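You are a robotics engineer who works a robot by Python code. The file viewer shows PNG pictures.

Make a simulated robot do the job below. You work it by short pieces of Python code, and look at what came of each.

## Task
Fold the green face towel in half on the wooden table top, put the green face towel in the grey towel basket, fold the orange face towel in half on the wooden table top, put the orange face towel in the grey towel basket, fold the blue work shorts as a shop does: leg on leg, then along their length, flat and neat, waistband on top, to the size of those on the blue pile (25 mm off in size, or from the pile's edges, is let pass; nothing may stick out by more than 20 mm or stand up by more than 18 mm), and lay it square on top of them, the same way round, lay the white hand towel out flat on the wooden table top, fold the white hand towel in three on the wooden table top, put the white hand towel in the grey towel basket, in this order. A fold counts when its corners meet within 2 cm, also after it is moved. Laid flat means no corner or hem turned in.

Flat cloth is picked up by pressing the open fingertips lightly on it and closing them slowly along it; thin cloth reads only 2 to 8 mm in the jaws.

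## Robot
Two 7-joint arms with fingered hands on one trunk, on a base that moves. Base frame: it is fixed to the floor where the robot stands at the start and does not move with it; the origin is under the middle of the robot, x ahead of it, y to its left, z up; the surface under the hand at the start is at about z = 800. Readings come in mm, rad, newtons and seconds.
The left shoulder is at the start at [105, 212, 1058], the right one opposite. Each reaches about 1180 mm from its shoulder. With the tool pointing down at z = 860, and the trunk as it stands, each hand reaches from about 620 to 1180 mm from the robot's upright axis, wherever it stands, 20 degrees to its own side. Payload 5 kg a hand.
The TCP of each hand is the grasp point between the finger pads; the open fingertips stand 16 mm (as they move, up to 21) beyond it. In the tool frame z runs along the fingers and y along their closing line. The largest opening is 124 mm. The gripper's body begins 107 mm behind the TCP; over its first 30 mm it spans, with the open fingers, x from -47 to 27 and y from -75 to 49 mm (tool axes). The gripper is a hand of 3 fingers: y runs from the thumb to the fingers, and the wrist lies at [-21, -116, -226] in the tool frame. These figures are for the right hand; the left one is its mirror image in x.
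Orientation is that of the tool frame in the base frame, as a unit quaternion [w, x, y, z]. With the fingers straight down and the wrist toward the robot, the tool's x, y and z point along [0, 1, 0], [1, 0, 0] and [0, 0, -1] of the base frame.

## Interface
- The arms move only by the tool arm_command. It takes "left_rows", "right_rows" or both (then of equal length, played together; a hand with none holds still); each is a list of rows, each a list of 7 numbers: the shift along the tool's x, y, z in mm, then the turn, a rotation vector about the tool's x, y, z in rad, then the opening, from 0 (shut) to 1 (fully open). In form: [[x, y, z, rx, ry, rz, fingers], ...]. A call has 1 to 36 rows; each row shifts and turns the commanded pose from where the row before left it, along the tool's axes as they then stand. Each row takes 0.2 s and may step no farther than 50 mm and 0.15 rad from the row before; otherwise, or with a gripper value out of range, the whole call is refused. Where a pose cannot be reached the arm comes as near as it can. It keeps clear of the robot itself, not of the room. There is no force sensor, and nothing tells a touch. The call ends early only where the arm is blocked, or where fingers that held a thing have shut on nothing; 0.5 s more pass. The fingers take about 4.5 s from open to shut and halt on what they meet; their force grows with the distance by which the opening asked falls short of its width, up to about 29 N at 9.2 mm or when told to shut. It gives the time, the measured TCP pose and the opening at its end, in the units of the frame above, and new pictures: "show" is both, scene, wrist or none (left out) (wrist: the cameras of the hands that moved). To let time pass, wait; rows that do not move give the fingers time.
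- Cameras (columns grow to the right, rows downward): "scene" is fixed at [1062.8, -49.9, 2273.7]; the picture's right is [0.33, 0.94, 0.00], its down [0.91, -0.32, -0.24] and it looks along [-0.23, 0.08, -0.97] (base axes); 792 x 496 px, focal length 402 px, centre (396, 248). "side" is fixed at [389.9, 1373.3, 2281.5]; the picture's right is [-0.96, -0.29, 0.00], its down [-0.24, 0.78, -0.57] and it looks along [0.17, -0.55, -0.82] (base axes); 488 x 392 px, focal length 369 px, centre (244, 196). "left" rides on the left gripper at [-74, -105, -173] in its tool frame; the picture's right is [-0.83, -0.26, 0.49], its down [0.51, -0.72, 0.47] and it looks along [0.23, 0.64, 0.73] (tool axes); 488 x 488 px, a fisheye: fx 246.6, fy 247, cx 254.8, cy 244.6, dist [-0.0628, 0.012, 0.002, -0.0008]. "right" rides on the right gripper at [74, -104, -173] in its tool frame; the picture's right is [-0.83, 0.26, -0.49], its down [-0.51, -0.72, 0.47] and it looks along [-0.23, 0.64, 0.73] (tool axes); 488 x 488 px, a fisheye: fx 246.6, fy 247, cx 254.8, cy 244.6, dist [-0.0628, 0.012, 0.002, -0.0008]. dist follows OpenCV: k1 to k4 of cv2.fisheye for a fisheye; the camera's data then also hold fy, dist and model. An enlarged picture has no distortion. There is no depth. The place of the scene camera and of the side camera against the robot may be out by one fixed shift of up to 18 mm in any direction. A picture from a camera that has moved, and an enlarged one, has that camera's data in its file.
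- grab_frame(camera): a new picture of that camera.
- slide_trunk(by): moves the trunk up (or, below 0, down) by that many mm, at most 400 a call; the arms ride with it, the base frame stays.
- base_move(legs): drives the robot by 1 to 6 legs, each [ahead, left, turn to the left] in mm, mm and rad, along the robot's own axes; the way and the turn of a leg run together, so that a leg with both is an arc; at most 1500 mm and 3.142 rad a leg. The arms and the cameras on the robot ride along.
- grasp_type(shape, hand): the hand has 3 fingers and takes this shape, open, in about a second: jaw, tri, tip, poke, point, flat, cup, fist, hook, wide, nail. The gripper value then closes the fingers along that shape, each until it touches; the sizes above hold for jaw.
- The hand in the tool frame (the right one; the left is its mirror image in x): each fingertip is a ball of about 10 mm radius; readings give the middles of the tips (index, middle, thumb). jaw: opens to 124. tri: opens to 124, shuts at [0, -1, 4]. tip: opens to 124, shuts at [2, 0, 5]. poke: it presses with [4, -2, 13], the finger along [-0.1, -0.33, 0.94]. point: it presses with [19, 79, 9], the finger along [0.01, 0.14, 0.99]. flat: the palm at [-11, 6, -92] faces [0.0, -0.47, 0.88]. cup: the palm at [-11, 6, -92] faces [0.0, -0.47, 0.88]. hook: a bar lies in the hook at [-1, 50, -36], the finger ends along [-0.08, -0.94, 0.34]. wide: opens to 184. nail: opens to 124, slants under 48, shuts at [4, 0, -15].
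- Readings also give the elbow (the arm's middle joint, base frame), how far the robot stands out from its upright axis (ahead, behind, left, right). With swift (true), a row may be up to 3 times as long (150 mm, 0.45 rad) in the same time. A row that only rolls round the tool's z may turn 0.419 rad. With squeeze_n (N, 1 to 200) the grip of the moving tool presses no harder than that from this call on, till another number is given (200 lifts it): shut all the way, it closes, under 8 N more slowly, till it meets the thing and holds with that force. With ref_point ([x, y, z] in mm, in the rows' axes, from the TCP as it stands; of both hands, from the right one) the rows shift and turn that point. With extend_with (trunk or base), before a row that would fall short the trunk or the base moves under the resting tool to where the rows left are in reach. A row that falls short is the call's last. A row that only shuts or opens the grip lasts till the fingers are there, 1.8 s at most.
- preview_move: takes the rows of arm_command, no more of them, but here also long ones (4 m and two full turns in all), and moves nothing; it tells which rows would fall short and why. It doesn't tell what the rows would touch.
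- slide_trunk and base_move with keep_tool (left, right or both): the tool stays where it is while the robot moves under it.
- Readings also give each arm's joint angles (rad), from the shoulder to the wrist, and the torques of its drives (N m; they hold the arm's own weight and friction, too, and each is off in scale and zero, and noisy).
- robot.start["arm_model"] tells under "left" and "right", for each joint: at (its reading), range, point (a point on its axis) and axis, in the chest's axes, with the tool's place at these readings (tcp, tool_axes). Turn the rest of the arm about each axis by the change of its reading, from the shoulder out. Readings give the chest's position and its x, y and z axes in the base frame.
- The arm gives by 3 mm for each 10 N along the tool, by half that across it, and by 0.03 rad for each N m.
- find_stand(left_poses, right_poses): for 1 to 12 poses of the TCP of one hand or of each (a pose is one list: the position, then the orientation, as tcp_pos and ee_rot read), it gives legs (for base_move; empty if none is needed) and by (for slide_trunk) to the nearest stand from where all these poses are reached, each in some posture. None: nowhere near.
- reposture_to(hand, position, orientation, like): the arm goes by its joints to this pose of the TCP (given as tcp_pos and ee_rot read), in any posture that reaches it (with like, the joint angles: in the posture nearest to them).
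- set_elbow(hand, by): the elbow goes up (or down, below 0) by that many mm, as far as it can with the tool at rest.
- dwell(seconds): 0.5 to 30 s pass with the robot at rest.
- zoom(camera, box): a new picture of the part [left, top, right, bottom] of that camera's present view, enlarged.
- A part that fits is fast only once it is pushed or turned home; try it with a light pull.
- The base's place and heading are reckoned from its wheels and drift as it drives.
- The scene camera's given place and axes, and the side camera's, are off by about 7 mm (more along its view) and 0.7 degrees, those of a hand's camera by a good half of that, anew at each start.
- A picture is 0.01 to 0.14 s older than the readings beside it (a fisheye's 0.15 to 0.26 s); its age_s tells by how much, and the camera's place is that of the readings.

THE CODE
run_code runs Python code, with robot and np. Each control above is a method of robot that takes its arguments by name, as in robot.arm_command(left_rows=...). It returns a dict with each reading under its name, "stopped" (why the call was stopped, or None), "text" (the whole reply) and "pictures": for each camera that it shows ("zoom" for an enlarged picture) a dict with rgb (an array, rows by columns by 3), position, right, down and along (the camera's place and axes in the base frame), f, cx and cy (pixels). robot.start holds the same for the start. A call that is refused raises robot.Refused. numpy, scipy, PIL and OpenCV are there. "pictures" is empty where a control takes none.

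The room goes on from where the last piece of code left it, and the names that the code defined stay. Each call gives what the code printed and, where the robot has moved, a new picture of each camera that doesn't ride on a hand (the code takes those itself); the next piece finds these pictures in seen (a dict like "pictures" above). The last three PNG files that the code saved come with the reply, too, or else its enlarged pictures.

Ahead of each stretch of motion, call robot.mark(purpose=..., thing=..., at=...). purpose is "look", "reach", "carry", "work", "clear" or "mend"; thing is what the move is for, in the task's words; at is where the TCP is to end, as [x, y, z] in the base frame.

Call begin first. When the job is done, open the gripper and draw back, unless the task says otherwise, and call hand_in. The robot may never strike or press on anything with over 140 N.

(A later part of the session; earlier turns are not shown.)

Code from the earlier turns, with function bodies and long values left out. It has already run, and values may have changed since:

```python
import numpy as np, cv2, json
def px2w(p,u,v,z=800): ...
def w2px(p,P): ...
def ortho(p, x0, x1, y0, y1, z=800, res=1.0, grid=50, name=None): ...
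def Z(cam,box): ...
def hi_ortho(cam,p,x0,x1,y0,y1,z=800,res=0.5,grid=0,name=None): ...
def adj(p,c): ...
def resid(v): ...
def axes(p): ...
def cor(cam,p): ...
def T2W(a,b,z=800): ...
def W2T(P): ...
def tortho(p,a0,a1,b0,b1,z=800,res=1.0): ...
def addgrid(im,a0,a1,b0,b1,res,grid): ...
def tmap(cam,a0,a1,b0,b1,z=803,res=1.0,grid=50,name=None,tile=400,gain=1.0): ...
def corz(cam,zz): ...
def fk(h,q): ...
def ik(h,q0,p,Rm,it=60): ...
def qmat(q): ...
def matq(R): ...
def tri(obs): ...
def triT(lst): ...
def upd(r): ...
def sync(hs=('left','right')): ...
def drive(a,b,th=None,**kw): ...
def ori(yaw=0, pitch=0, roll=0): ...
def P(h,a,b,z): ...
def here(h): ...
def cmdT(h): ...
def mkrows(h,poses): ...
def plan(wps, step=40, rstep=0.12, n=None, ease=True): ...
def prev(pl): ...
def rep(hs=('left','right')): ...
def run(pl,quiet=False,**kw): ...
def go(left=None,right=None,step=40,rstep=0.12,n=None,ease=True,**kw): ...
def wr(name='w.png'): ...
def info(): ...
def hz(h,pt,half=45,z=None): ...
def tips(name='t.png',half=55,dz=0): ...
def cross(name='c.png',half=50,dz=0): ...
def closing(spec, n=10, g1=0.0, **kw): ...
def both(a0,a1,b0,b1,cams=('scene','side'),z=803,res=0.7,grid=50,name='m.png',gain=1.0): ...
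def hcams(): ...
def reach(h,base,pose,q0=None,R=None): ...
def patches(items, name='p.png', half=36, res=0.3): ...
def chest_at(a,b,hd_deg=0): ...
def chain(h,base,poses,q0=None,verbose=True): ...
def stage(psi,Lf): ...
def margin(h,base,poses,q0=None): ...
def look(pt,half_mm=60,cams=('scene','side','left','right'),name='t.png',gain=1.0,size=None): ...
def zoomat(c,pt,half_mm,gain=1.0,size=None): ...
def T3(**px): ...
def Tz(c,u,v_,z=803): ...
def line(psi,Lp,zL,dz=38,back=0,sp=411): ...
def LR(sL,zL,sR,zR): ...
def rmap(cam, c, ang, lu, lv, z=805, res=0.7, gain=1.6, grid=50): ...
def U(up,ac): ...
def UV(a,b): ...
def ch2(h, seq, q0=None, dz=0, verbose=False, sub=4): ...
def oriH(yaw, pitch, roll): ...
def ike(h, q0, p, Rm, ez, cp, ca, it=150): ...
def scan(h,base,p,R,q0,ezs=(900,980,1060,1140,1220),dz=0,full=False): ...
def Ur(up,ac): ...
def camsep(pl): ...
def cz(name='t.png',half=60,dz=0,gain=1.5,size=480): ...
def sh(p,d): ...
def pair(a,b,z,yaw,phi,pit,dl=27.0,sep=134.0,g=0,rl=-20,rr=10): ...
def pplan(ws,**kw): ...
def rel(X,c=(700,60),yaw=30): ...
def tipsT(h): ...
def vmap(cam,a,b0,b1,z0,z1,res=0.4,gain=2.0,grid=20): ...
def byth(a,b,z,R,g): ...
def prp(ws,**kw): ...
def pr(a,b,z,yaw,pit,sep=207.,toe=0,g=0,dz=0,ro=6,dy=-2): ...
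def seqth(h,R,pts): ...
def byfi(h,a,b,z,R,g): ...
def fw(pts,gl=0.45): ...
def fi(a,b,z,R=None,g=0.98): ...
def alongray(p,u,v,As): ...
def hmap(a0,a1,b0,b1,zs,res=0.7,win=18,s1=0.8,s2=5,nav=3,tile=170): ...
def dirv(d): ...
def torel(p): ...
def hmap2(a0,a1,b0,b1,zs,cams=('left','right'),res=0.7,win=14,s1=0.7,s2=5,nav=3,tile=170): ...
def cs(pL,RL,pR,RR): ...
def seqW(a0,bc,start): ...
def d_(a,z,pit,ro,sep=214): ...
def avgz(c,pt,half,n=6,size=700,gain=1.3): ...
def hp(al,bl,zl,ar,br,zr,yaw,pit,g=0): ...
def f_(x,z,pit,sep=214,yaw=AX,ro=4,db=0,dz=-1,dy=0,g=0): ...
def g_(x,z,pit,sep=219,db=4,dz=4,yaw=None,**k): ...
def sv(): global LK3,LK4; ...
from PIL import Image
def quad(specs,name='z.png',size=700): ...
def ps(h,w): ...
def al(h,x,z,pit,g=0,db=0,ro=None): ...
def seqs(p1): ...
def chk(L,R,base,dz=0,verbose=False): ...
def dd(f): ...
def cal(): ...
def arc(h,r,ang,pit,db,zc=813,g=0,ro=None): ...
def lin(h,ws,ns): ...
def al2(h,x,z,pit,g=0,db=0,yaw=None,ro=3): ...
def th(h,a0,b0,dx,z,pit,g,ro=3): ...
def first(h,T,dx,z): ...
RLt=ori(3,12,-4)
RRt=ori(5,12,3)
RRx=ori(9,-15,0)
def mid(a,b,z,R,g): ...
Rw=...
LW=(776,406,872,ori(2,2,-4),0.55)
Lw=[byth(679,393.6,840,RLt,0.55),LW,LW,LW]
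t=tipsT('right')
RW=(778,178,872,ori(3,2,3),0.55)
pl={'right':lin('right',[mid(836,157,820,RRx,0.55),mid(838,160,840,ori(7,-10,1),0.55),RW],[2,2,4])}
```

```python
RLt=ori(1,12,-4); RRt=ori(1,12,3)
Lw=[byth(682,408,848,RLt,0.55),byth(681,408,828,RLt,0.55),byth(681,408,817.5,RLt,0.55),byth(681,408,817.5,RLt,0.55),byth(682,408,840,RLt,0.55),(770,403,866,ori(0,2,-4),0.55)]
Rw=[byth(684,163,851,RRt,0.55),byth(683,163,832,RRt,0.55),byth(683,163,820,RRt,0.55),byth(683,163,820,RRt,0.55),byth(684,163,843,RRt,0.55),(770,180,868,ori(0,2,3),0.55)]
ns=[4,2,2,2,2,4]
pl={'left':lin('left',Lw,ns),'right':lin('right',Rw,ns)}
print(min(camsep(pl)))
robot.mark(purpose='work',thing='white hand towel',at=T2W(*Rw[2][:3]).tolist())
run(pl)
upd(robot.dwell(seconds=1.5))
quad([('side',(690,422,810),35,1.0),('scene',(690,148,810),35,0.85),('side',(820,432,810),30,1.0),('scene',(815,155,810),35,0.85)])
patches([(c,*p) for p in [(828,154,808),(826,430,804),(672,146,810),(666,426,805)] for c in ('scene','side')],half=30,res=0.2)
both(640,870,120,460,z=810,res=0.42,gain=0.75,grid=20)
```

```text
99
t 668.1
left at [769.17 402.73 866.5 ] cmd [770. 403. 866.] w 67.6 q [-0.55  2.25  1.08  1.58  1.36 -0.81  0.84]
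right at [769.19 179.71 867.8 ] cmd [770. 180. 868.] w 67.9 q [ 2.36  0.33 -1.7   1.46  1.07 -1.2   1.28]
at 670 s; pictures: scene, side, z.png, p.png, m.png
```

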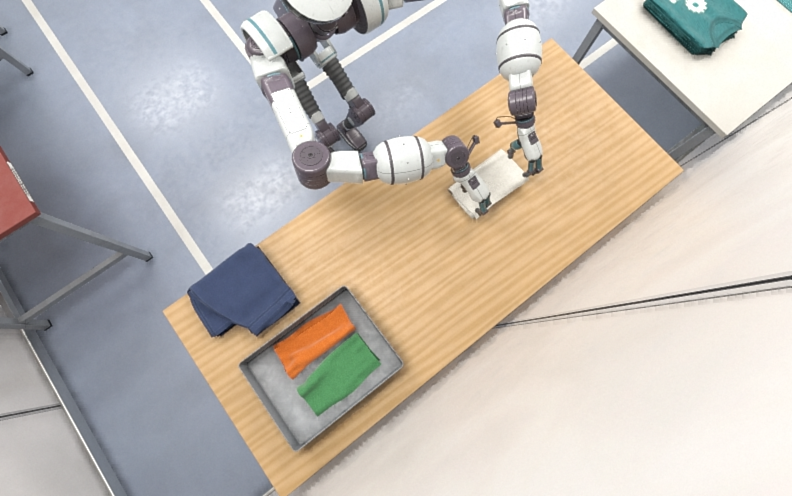

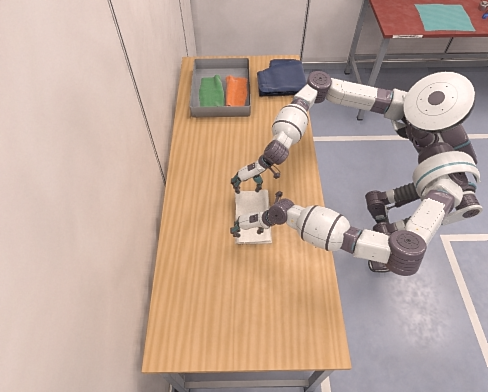

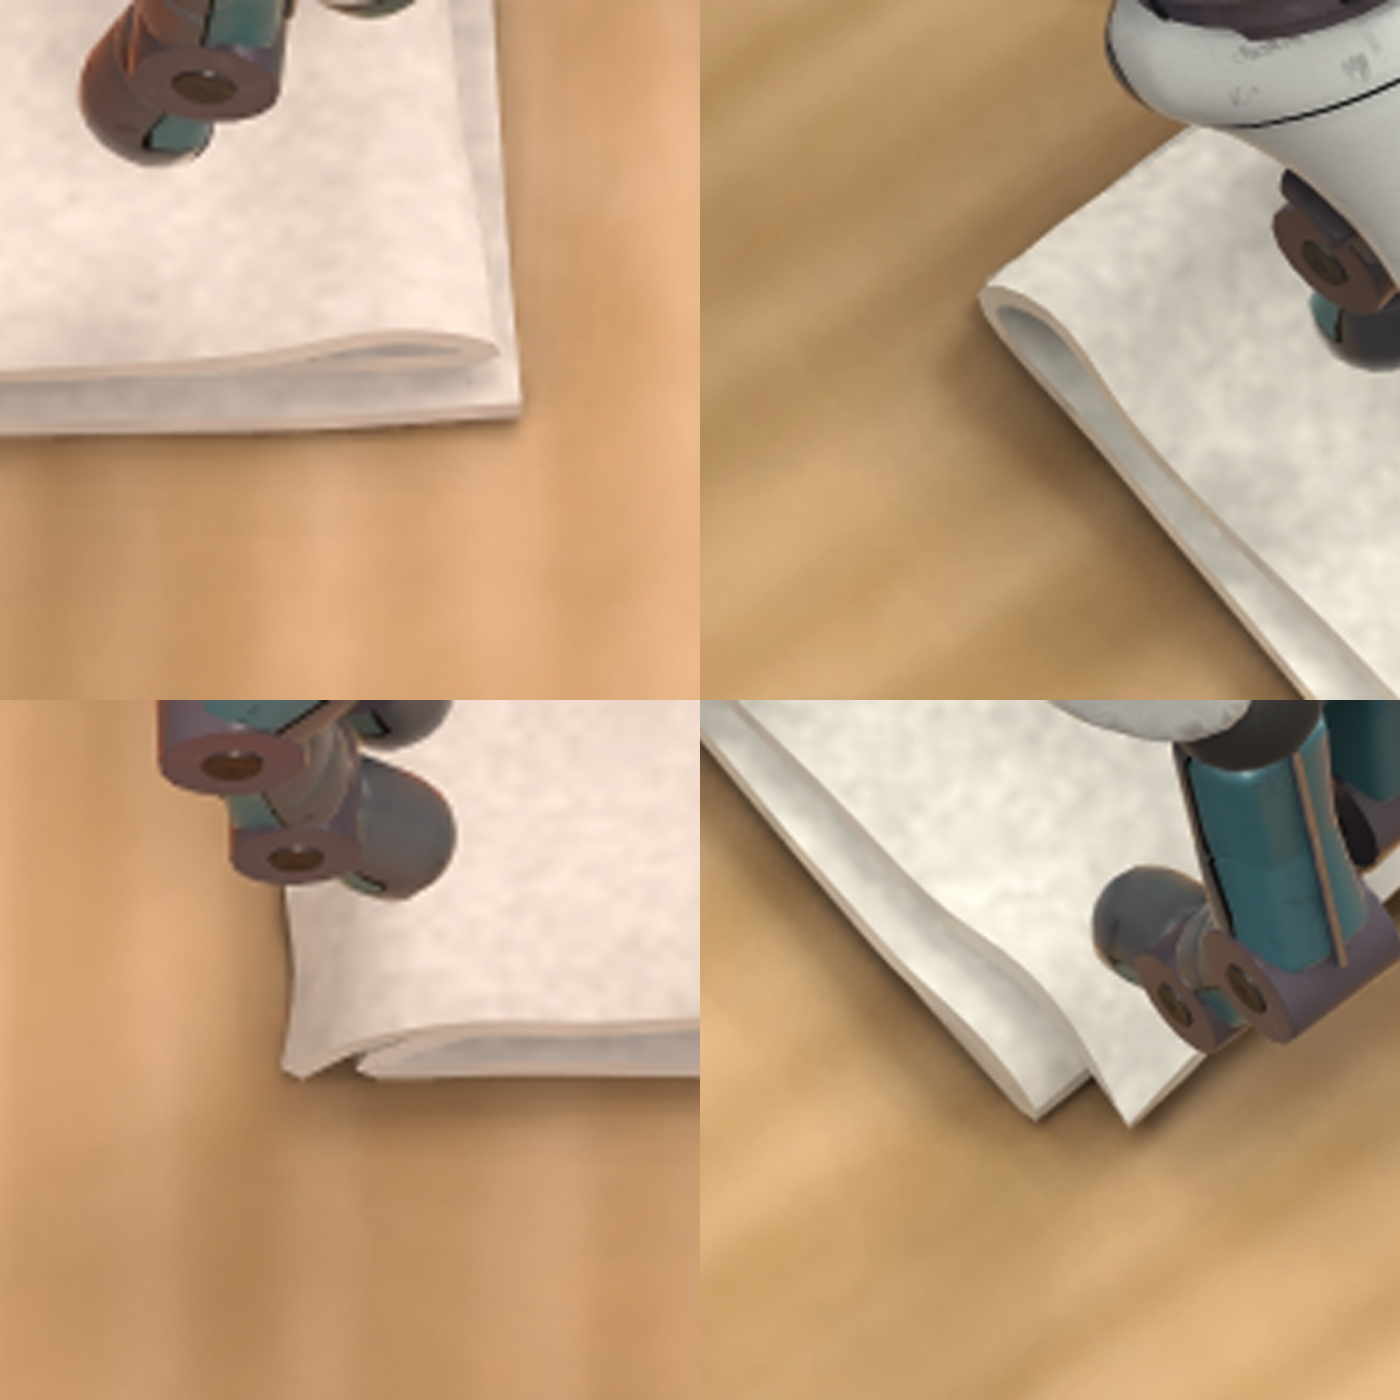

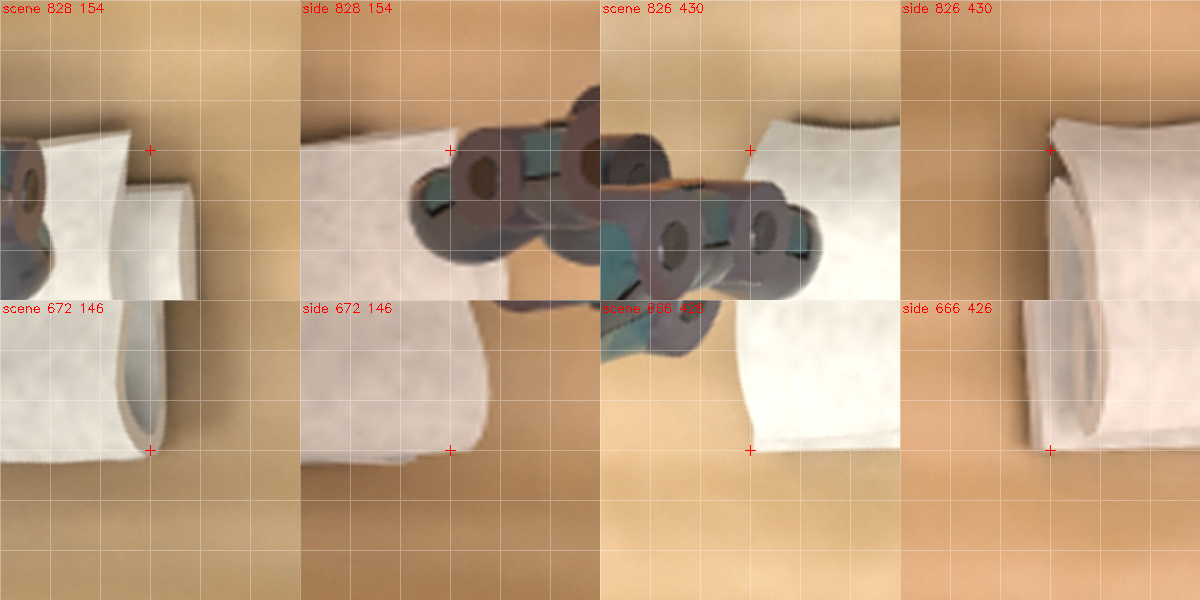

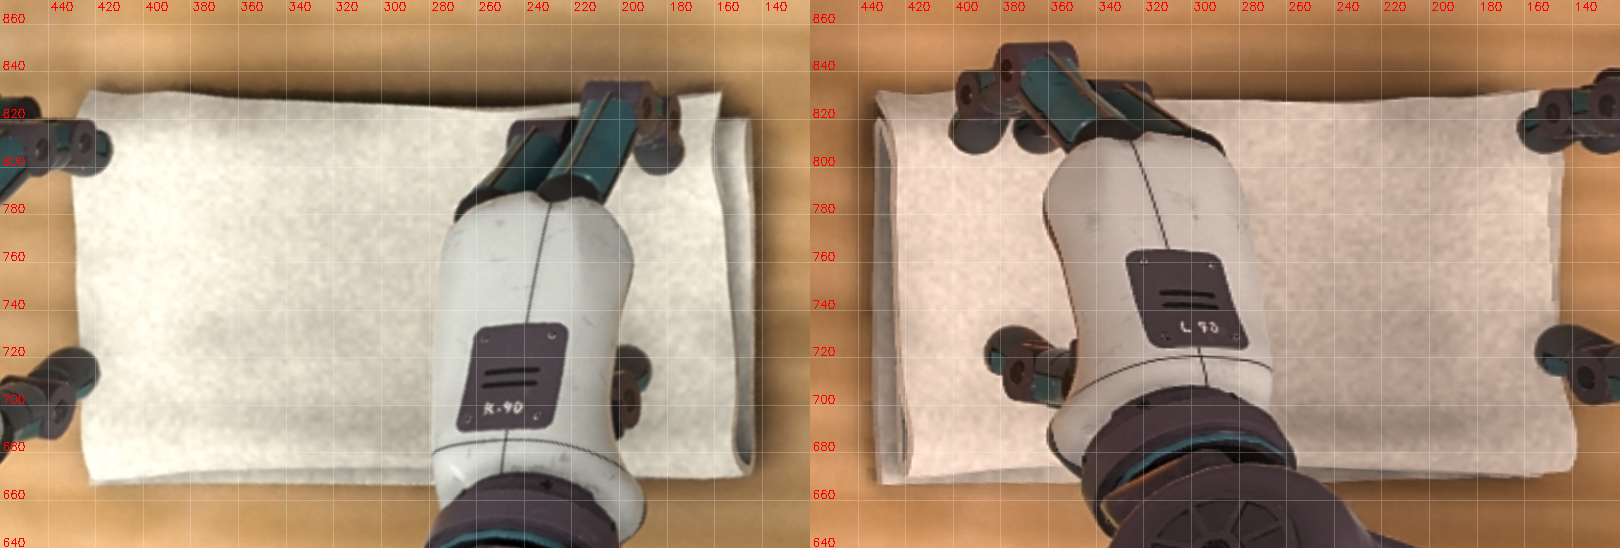

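```python
RL=ori(0,1,-3); RR=ori(0,1,2)
TLp=(727,403); TRp=(727,181); g0=0.53
Lw=[byth(*TLp,832,RL,g0),byth(*TLp,817.3,RL,g0)]
Rw=[byth(*TRp,834,RR,g0),byth(*TRp,819.5,RR,g0)]
pl={'left':lin('left',Lw,[3,3]),'right':lin('right',Rw,[3,3])}
print(min(camsep(pl)))
robot.mark(purpose='reach',thing='white hand towel',at=T2W(*Lw[-1][:3]).tolist())
run(pl)
print(tipsT('left'),tipsT('right'))
sv()
```

```text
92
t 671.2
left at [769.9  403.03 823.3 ] cmd [770.29 403.18 821.55] w 66.4 q [-0.58  2.27  1.05  1.56  1.33 -0.78  0.86]
right at [769.95 180.11 824.8 ] cmd [770.29 180.88 823.75] w 65.1 q [ 2.32  0.31 -1.73  1.44  1.05 -1.18  1.3 ]
[[813.1 394.1 819.9]
 [812.7 418.5 818.8]
 [726.  403.2 818.8]] [[811.8 189.8 820.5]
 [812.4 163.8 820.1]
 [727.  180.3 820.3]]
at 671 s; pictures: scene, side, t2.png, m.png
```

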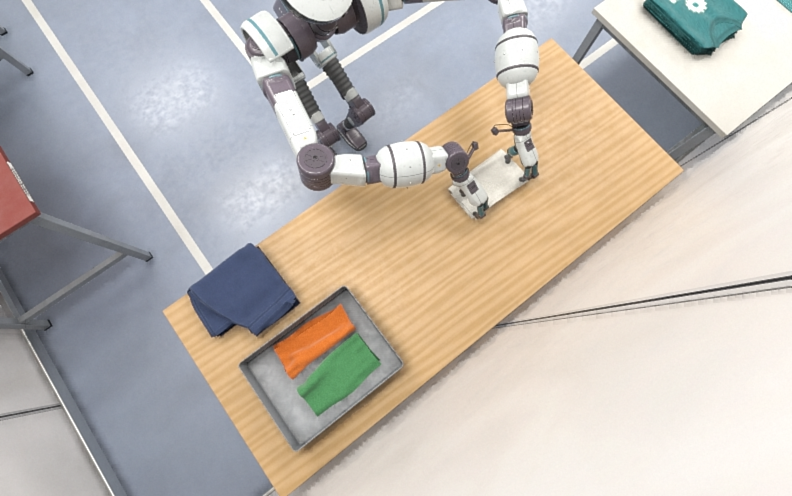

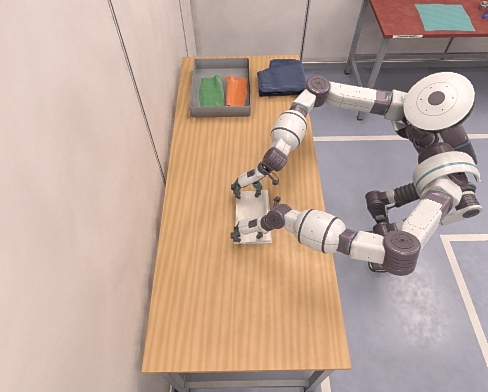

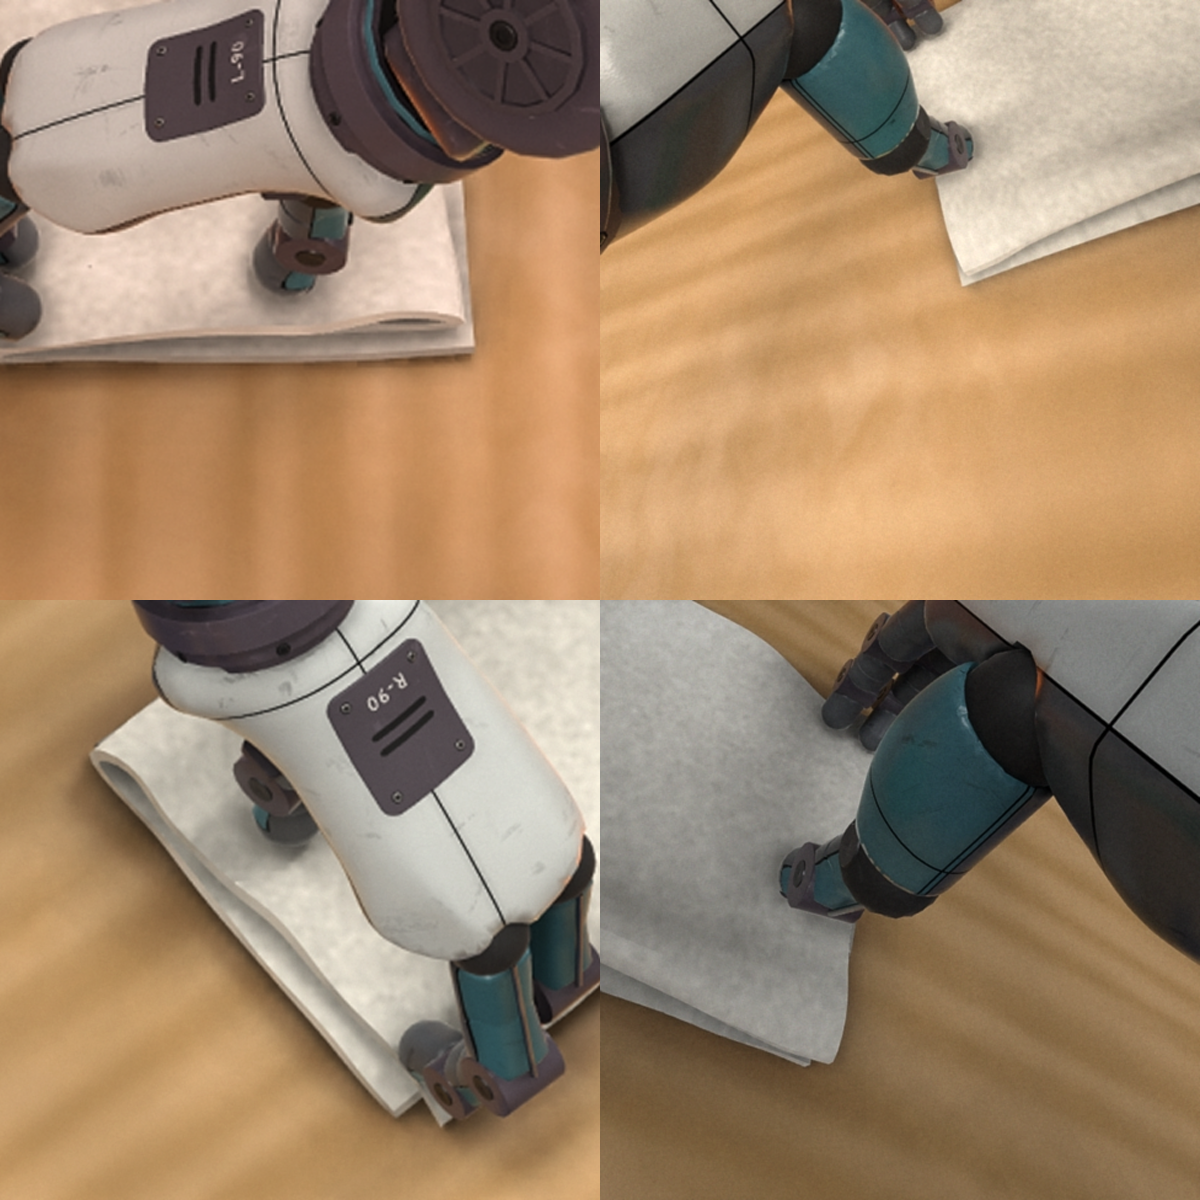

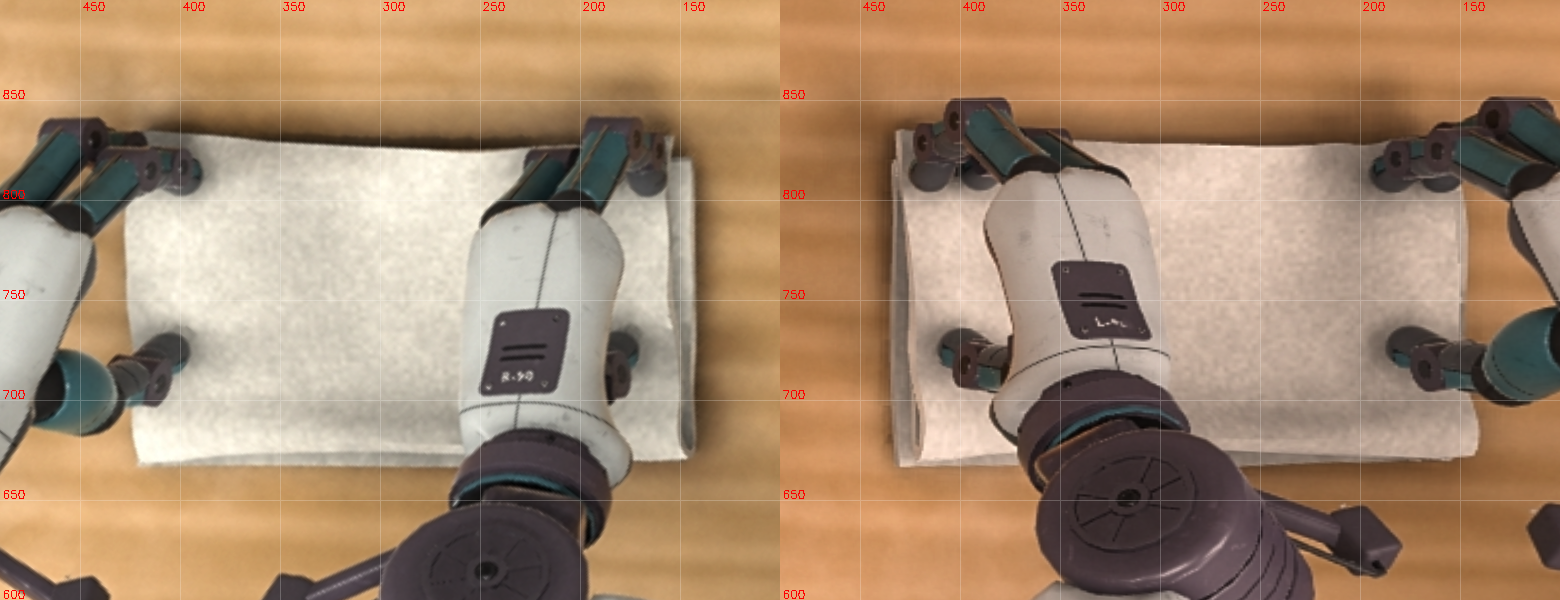

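```python
def cl(h,T,z,R):
    return [byth(*T,z,R,0.26),byth(*T,z+0.7,R,0.13),byth(*T,z+2.2,R,0.13)[:4]+(0.0,),byth(*T,z+3,R,0.13)[:4]+(0.0,)]
Lw=cl('left',TLp,817.3,RL); Rw=cl('right',TRp,819.3,RR)
ns=[8,4,3,2]
pl={'left':lin('left',Lw,ns),'right':lin('right',Rw,ns)}
robot.mark(purpose='carry',thing='white hand towel',at=T2W(930,-580,850).tolist())
run(pl,squeeze_n=16)
print(tipsT('left'),tipsT('right'))
quad([('side',(740,420,822),55,1.0),('scene',(745,405,822),55,0.85),('scene',(740,165,822),55,0.85),('side',(745,180,822),55,1.0)])
wr()
```

```text
t 675.2
left at [745.21 403.82 824.5 ] cmd [745.5  403.18 824.12] w 17.8 q [-0.56  2.23  1.03  1.65  1.29 -0.79  0.91]
right at [745.18 179.99 826.6 ] cmd [745.5  180.88 826.12] w 21.0 q [ 2.34  0.34 -1.74  1.52  1.04 -1.21  1.35]
[[761.3 395.5 822. ]
 [764.5 418.7 820.3]
 [733.7 403.2 822.7]] [[764.7 189.1 823.1]
 [765.1 164.1 821.6]
 [731.5 180.7 823.6]]
at 675 s; pictures: scene, side, z.png, w.png
```

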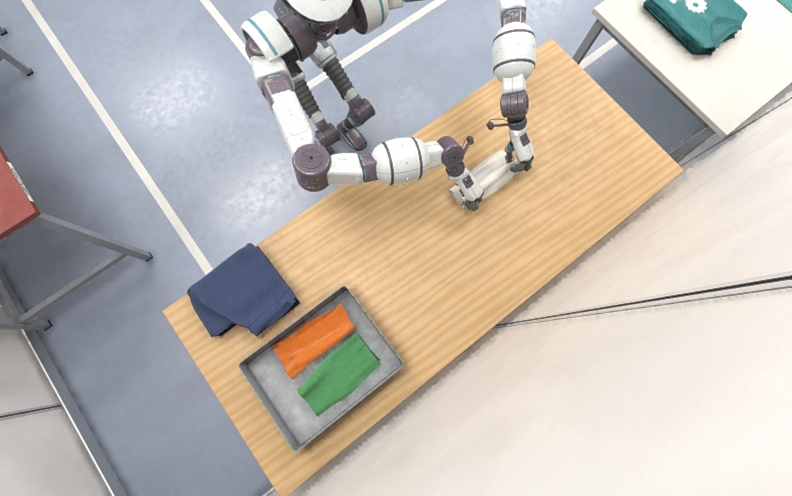

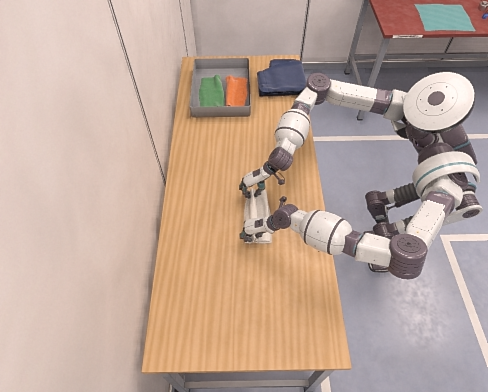

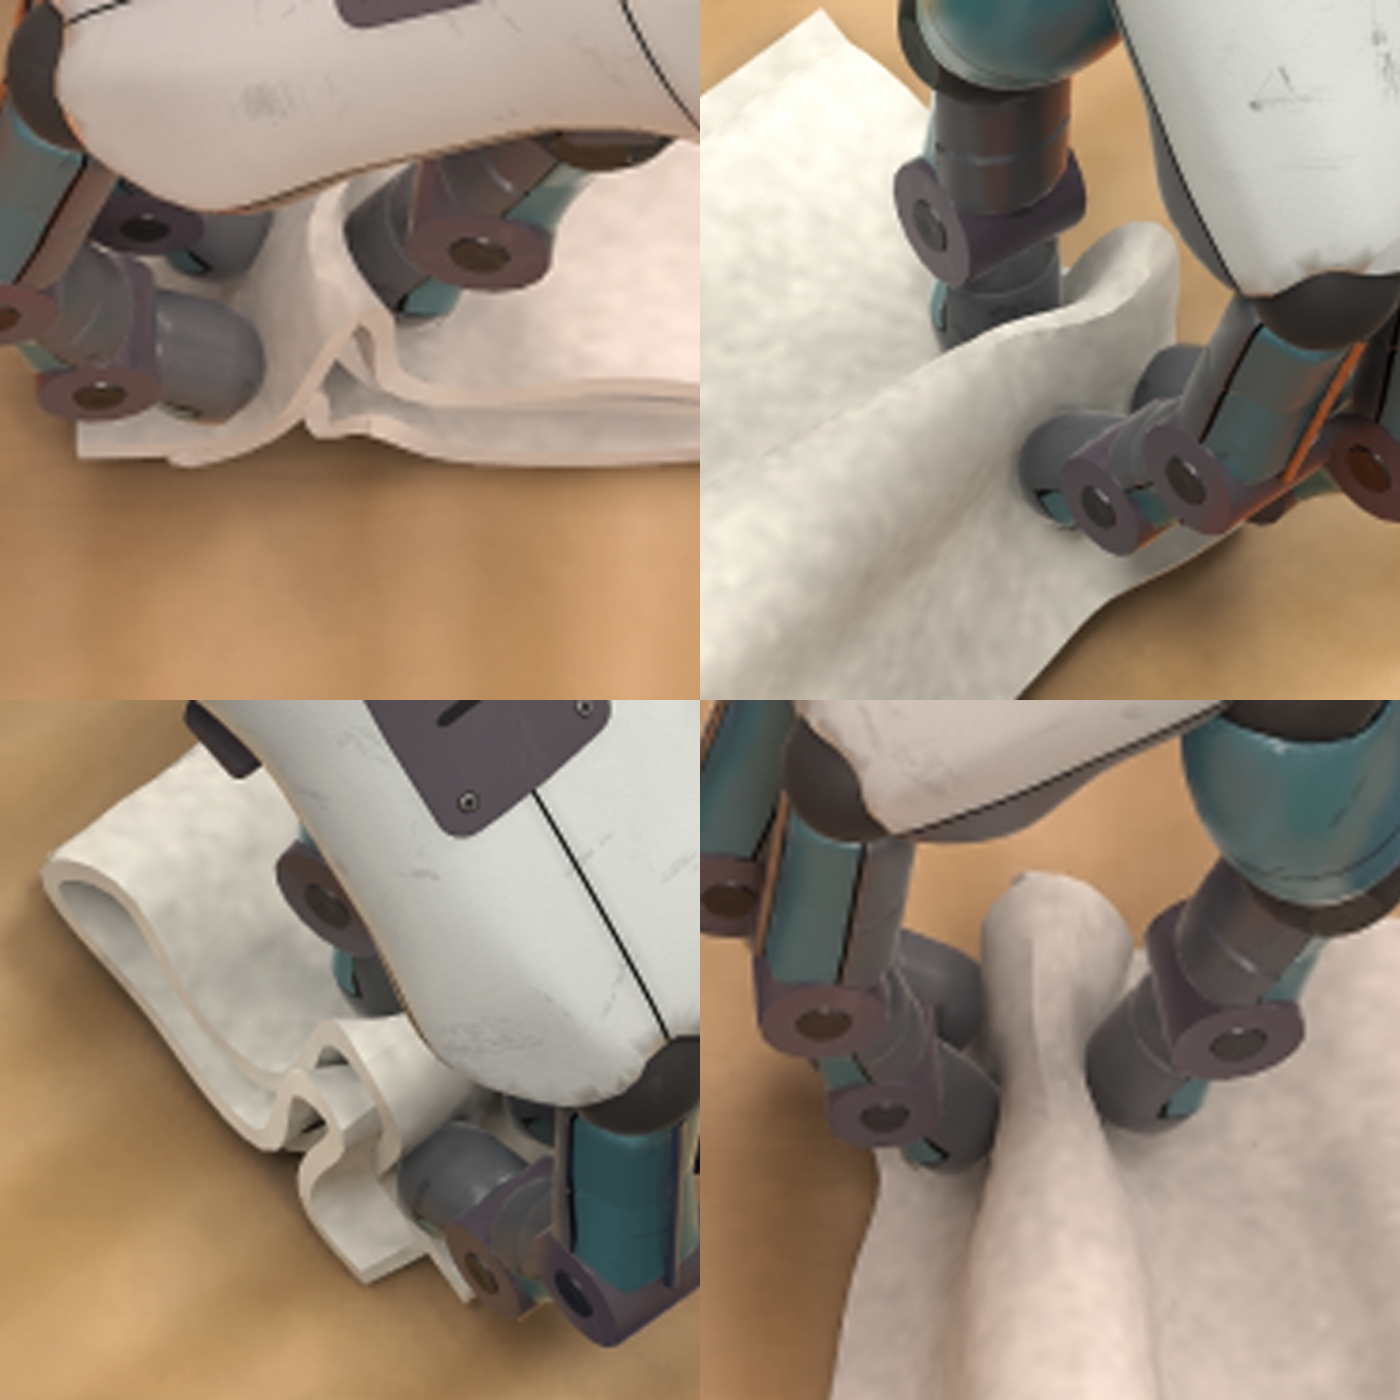

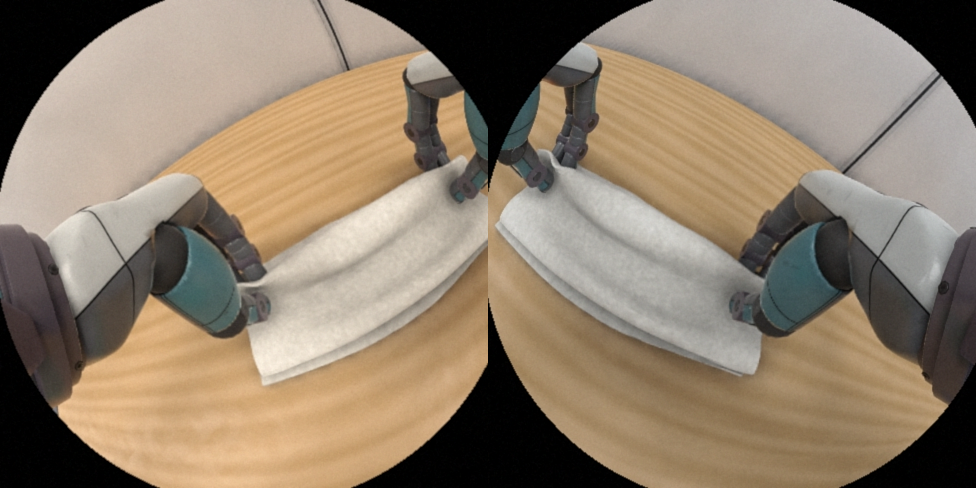

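```python
a=np.asarray(avgz('side',(745,428,818),22,n=14,size=1000,gain=1.15)); b=np.asarray(avgz('scene',(748,152,820),22,n=14,size=1000,gain=0.95))
import cv2
def sh(x):
    x=x.astype(np.float32); x=x+1.2*(x-cv2.GaussianBlur(x,(0,0),9)); return np.clip((x-60)*1.35,0,255)
Image.fromarray(np.hstack([sh(a),sh(b)]).astype(np.uint8)).save('t.png')
```

```text
at 675 s; pictures: t.png
```

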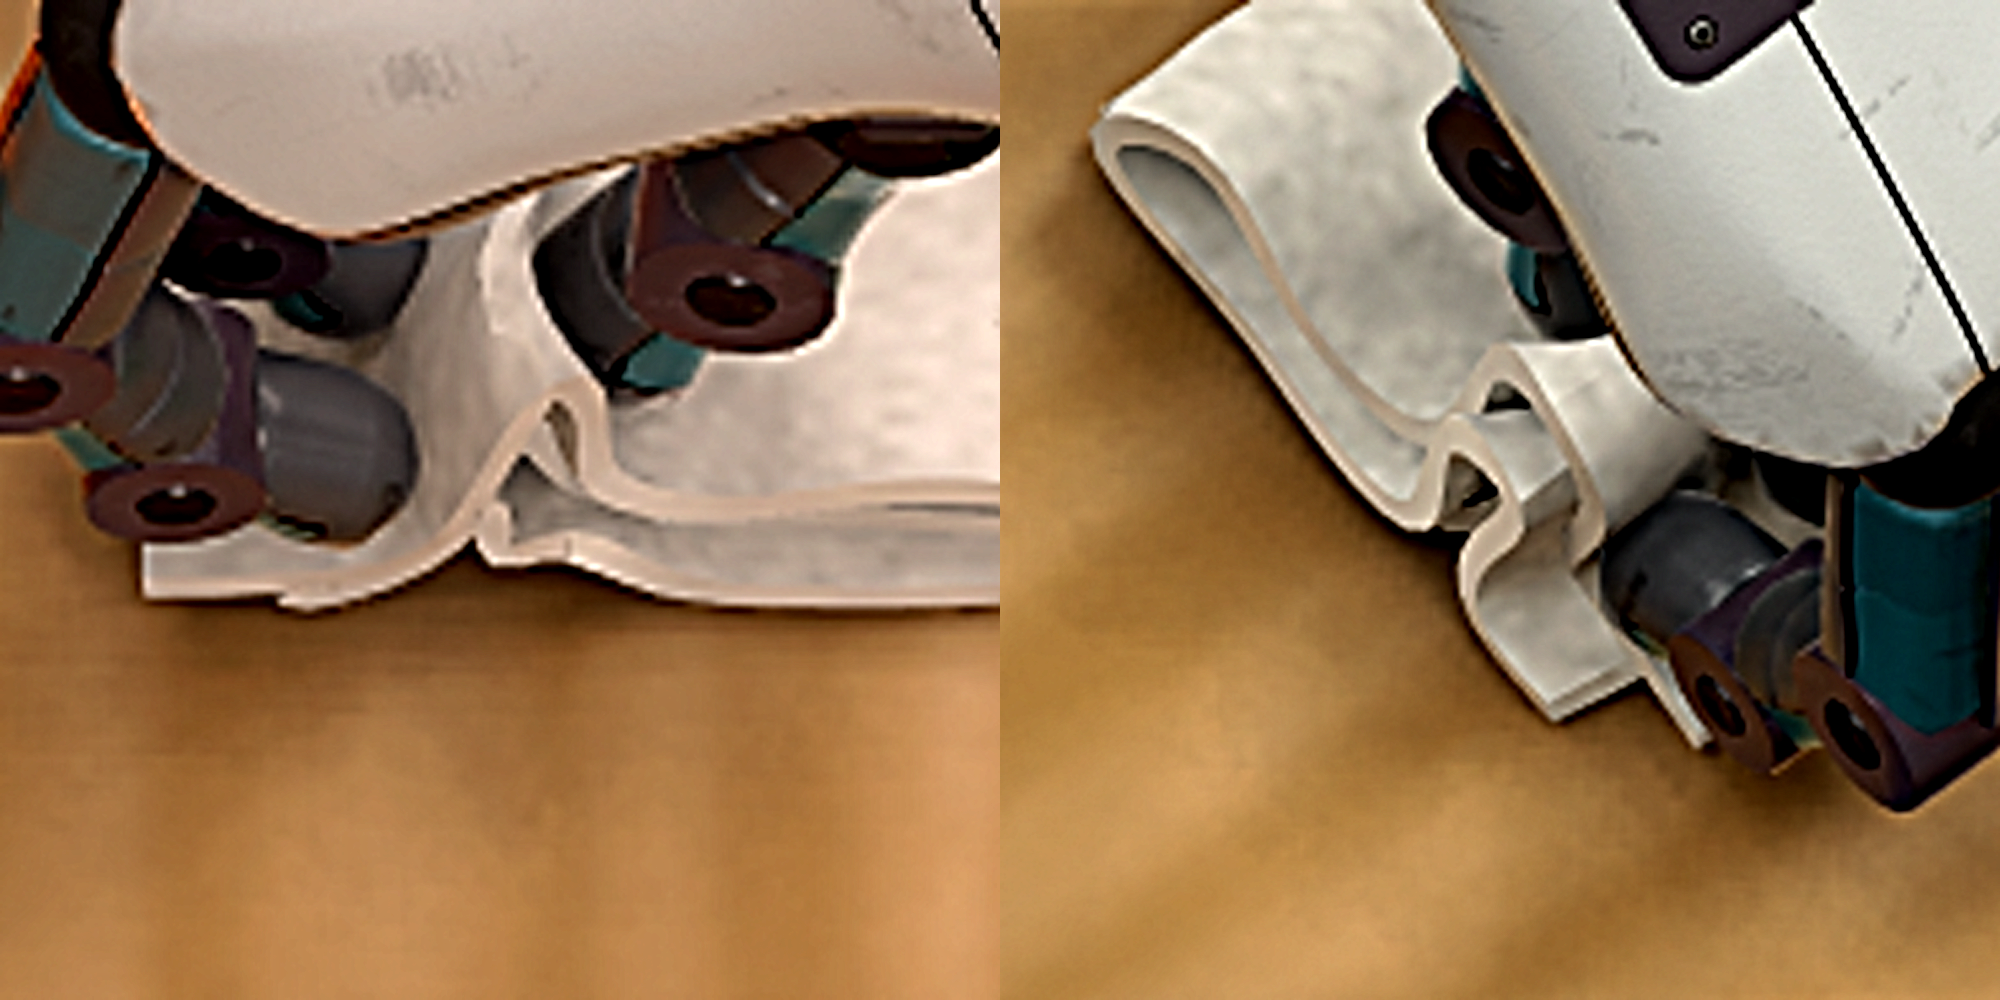

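```python
pL=cmdT('left'); pR=cmdT('right')
Lw=[(pL[0],pL[1],pL[2]+3,RL,0),(pL[0]-5,pL[1],pL[2]+28,RL,0)]
Rw=[(pR[0],pR[1],pR[2]+3,RR,0),(pR[0]-5,pR[1],pR[2]+28,RR,0)]
pl={'left':lin('left',Lw,[2,4]),'right':lin('right',Rw,[2,4])}
run(pl,squeeze_n=18)
print(tipsT('left'),tipsT('right'))
a=np.asarray(avgz('side',(730,428,835),55,n=10,size=1000,gain=1.1)); b=np.asarray(avgz('scene',(735,152,835),55,n=10,size=1000,gain=0.95))
Image.fromarray(np.hstack([sh(a),sh(b)]).astype(np.uint8)).save('t.png')
wr()
```

```text
t 676.9
left at [740.   403.57 852.2 ] cmd [740.5  403.18 852.12] w 13.2 q [-0.53  2.21  1.05  1.66  1.32 -0.83  0.89]
right at [739.96 180.36 854.1 ] cmd [740.5  180.88 854.12] w 17.9 q [ 2.37  0.34 -1.72  1.54  1.07 -1.23  1.34]
[[756.1 395.3 849.7]
 [757.7 419.4 847.4]
 [728.5 402.9 850.4]] [[758.8 188.  851.5]
 [758.8 165.1 850. ]
 [726.3 181.1 851.1]]
at 677 s; pictures: scene, side, t.png, w.png
```

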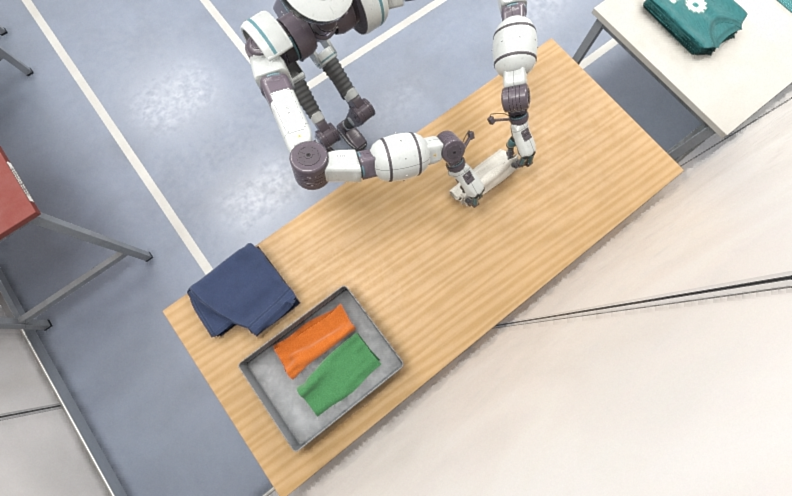

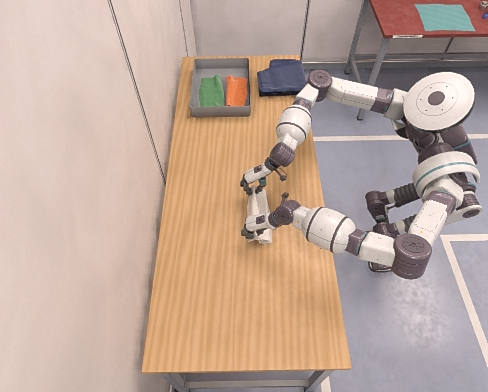

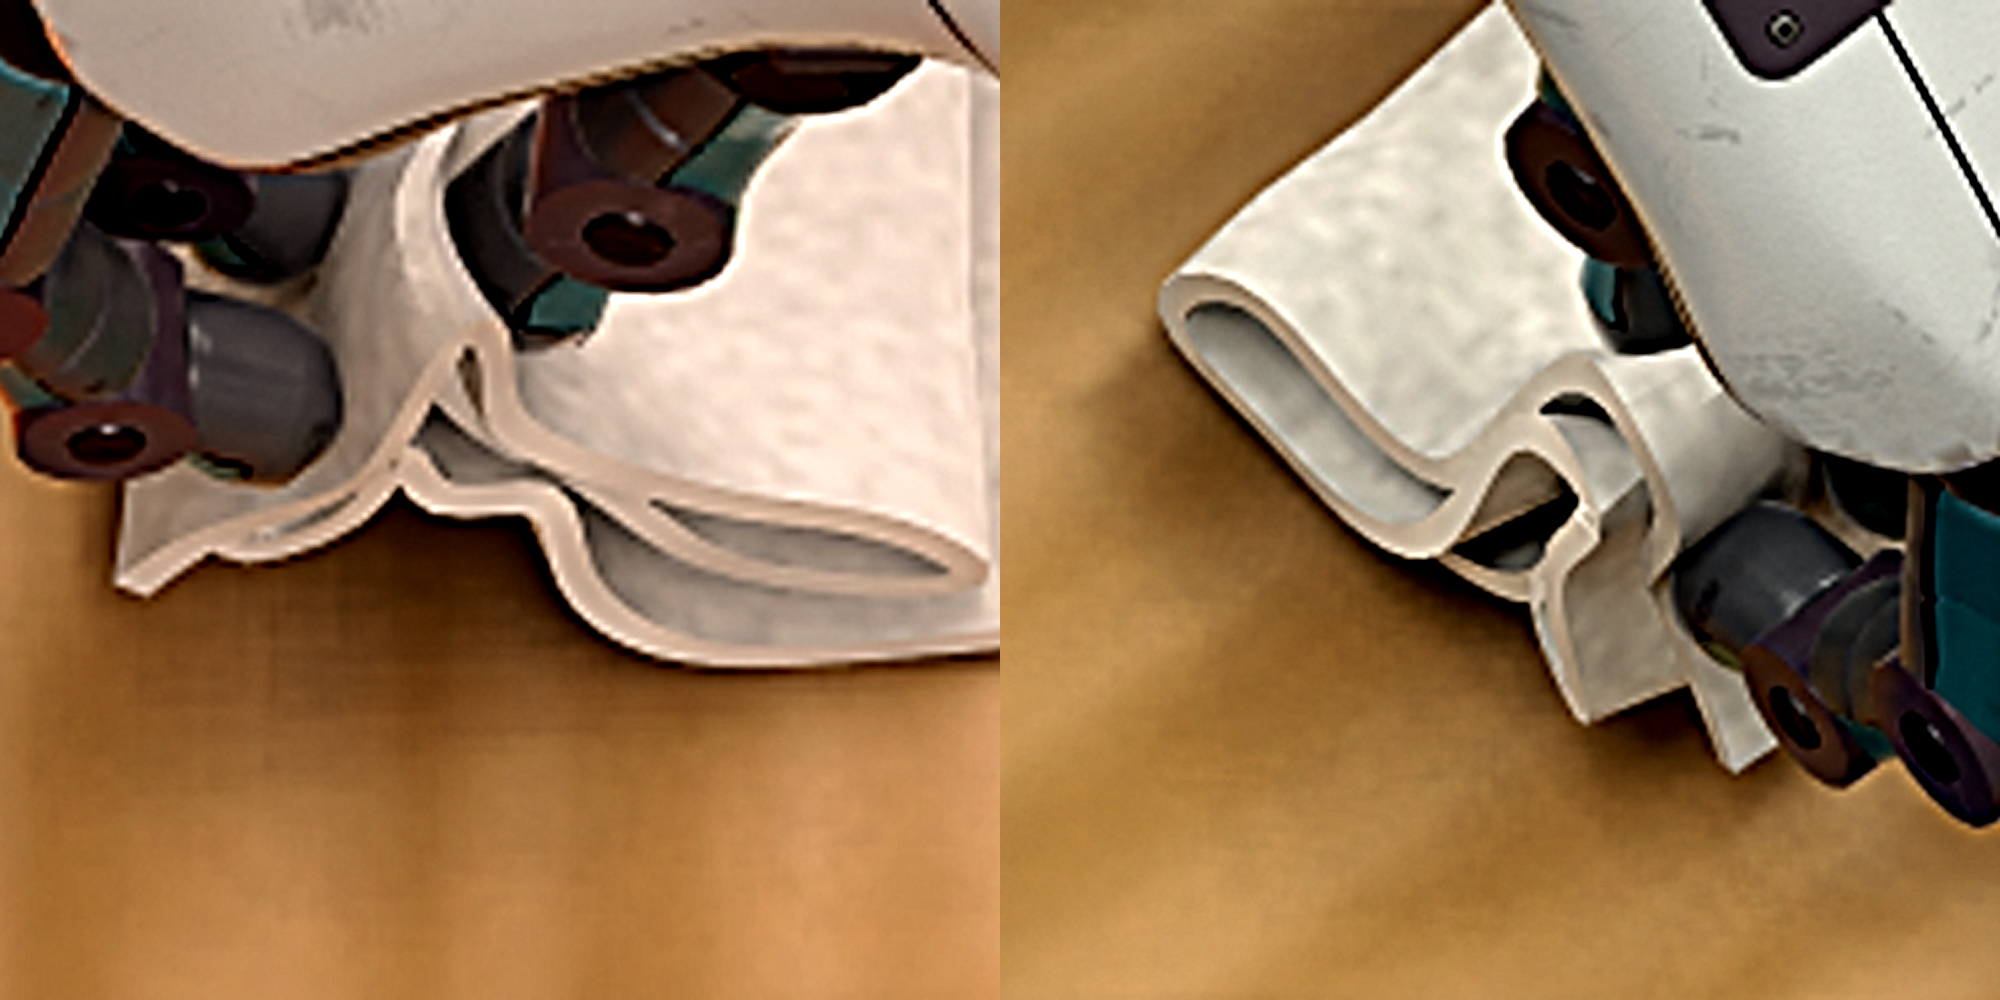

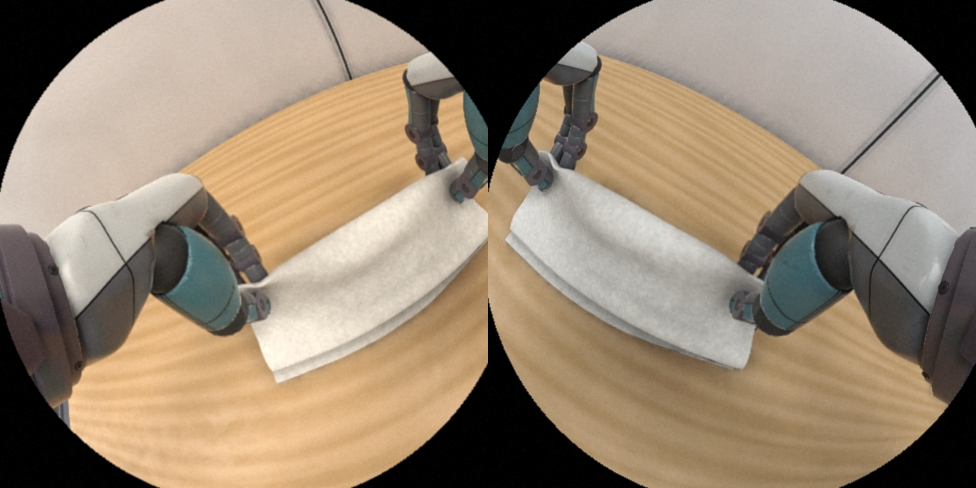

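```python
def sp(T,z,R,p):
    return [(p[0]+5,p[1],p[2]-25,R,0),byth(*T,z+1.5,R,0.13)[:4]+(0.0,),byth(T[0]+1,T[1],z+0.5,R,0.17),byth(*T,z+0.3,R,0.30),byth(*T,z+0.3,R,0.58),byth(*T,z+4,R,0.58),byth(T[0]+8,T[1],z+36,R,0.58)]
Lw=sp(TLp,817.3,RL,cmdT('left')); Rw=sp(TRp,819.3,RR,cmdT('right'))
ns=[4,1,3,4,8,1,3]
pl={'left':lin('left',Lw,ns),'right':lin('right',Rw,ns)}
robot.mark(purpose='mend',thing='white hand towel',at=T2W(*Lw[4][:3]).tolist())
run(pl)
a=np.asarray(avgz('side',(745,428,810),85,n=8,size=1000,gain=1.0)); b=np.asarray(avgz('scene',(750,152,810),85,n=8,size=1000,gain=0.88))
Image.fromarray(np.hstack([a,b]).astype(np.uint8)).save('t.png')
both(640,870,120,460,z=810,res=0.42,gain=0.75,grid=20)
wr()
```

```text
t 682.2
left at [781.07 402.57 858.1 ] cmd [781.39 403.18 857.61] w 71.1 q [-0.56  2.29  1.07  1.53  1.39 -0.81  0.81]
right at [781.8  180.49 860.  ] cmd [781.39 180.88 859.61] w 71.8 q [ 2.36  0.3  -1.71  1.4   1.1  -1.19  1.25]
at 682 s; pictures: scene, side, t.png, m.png, w.png
```

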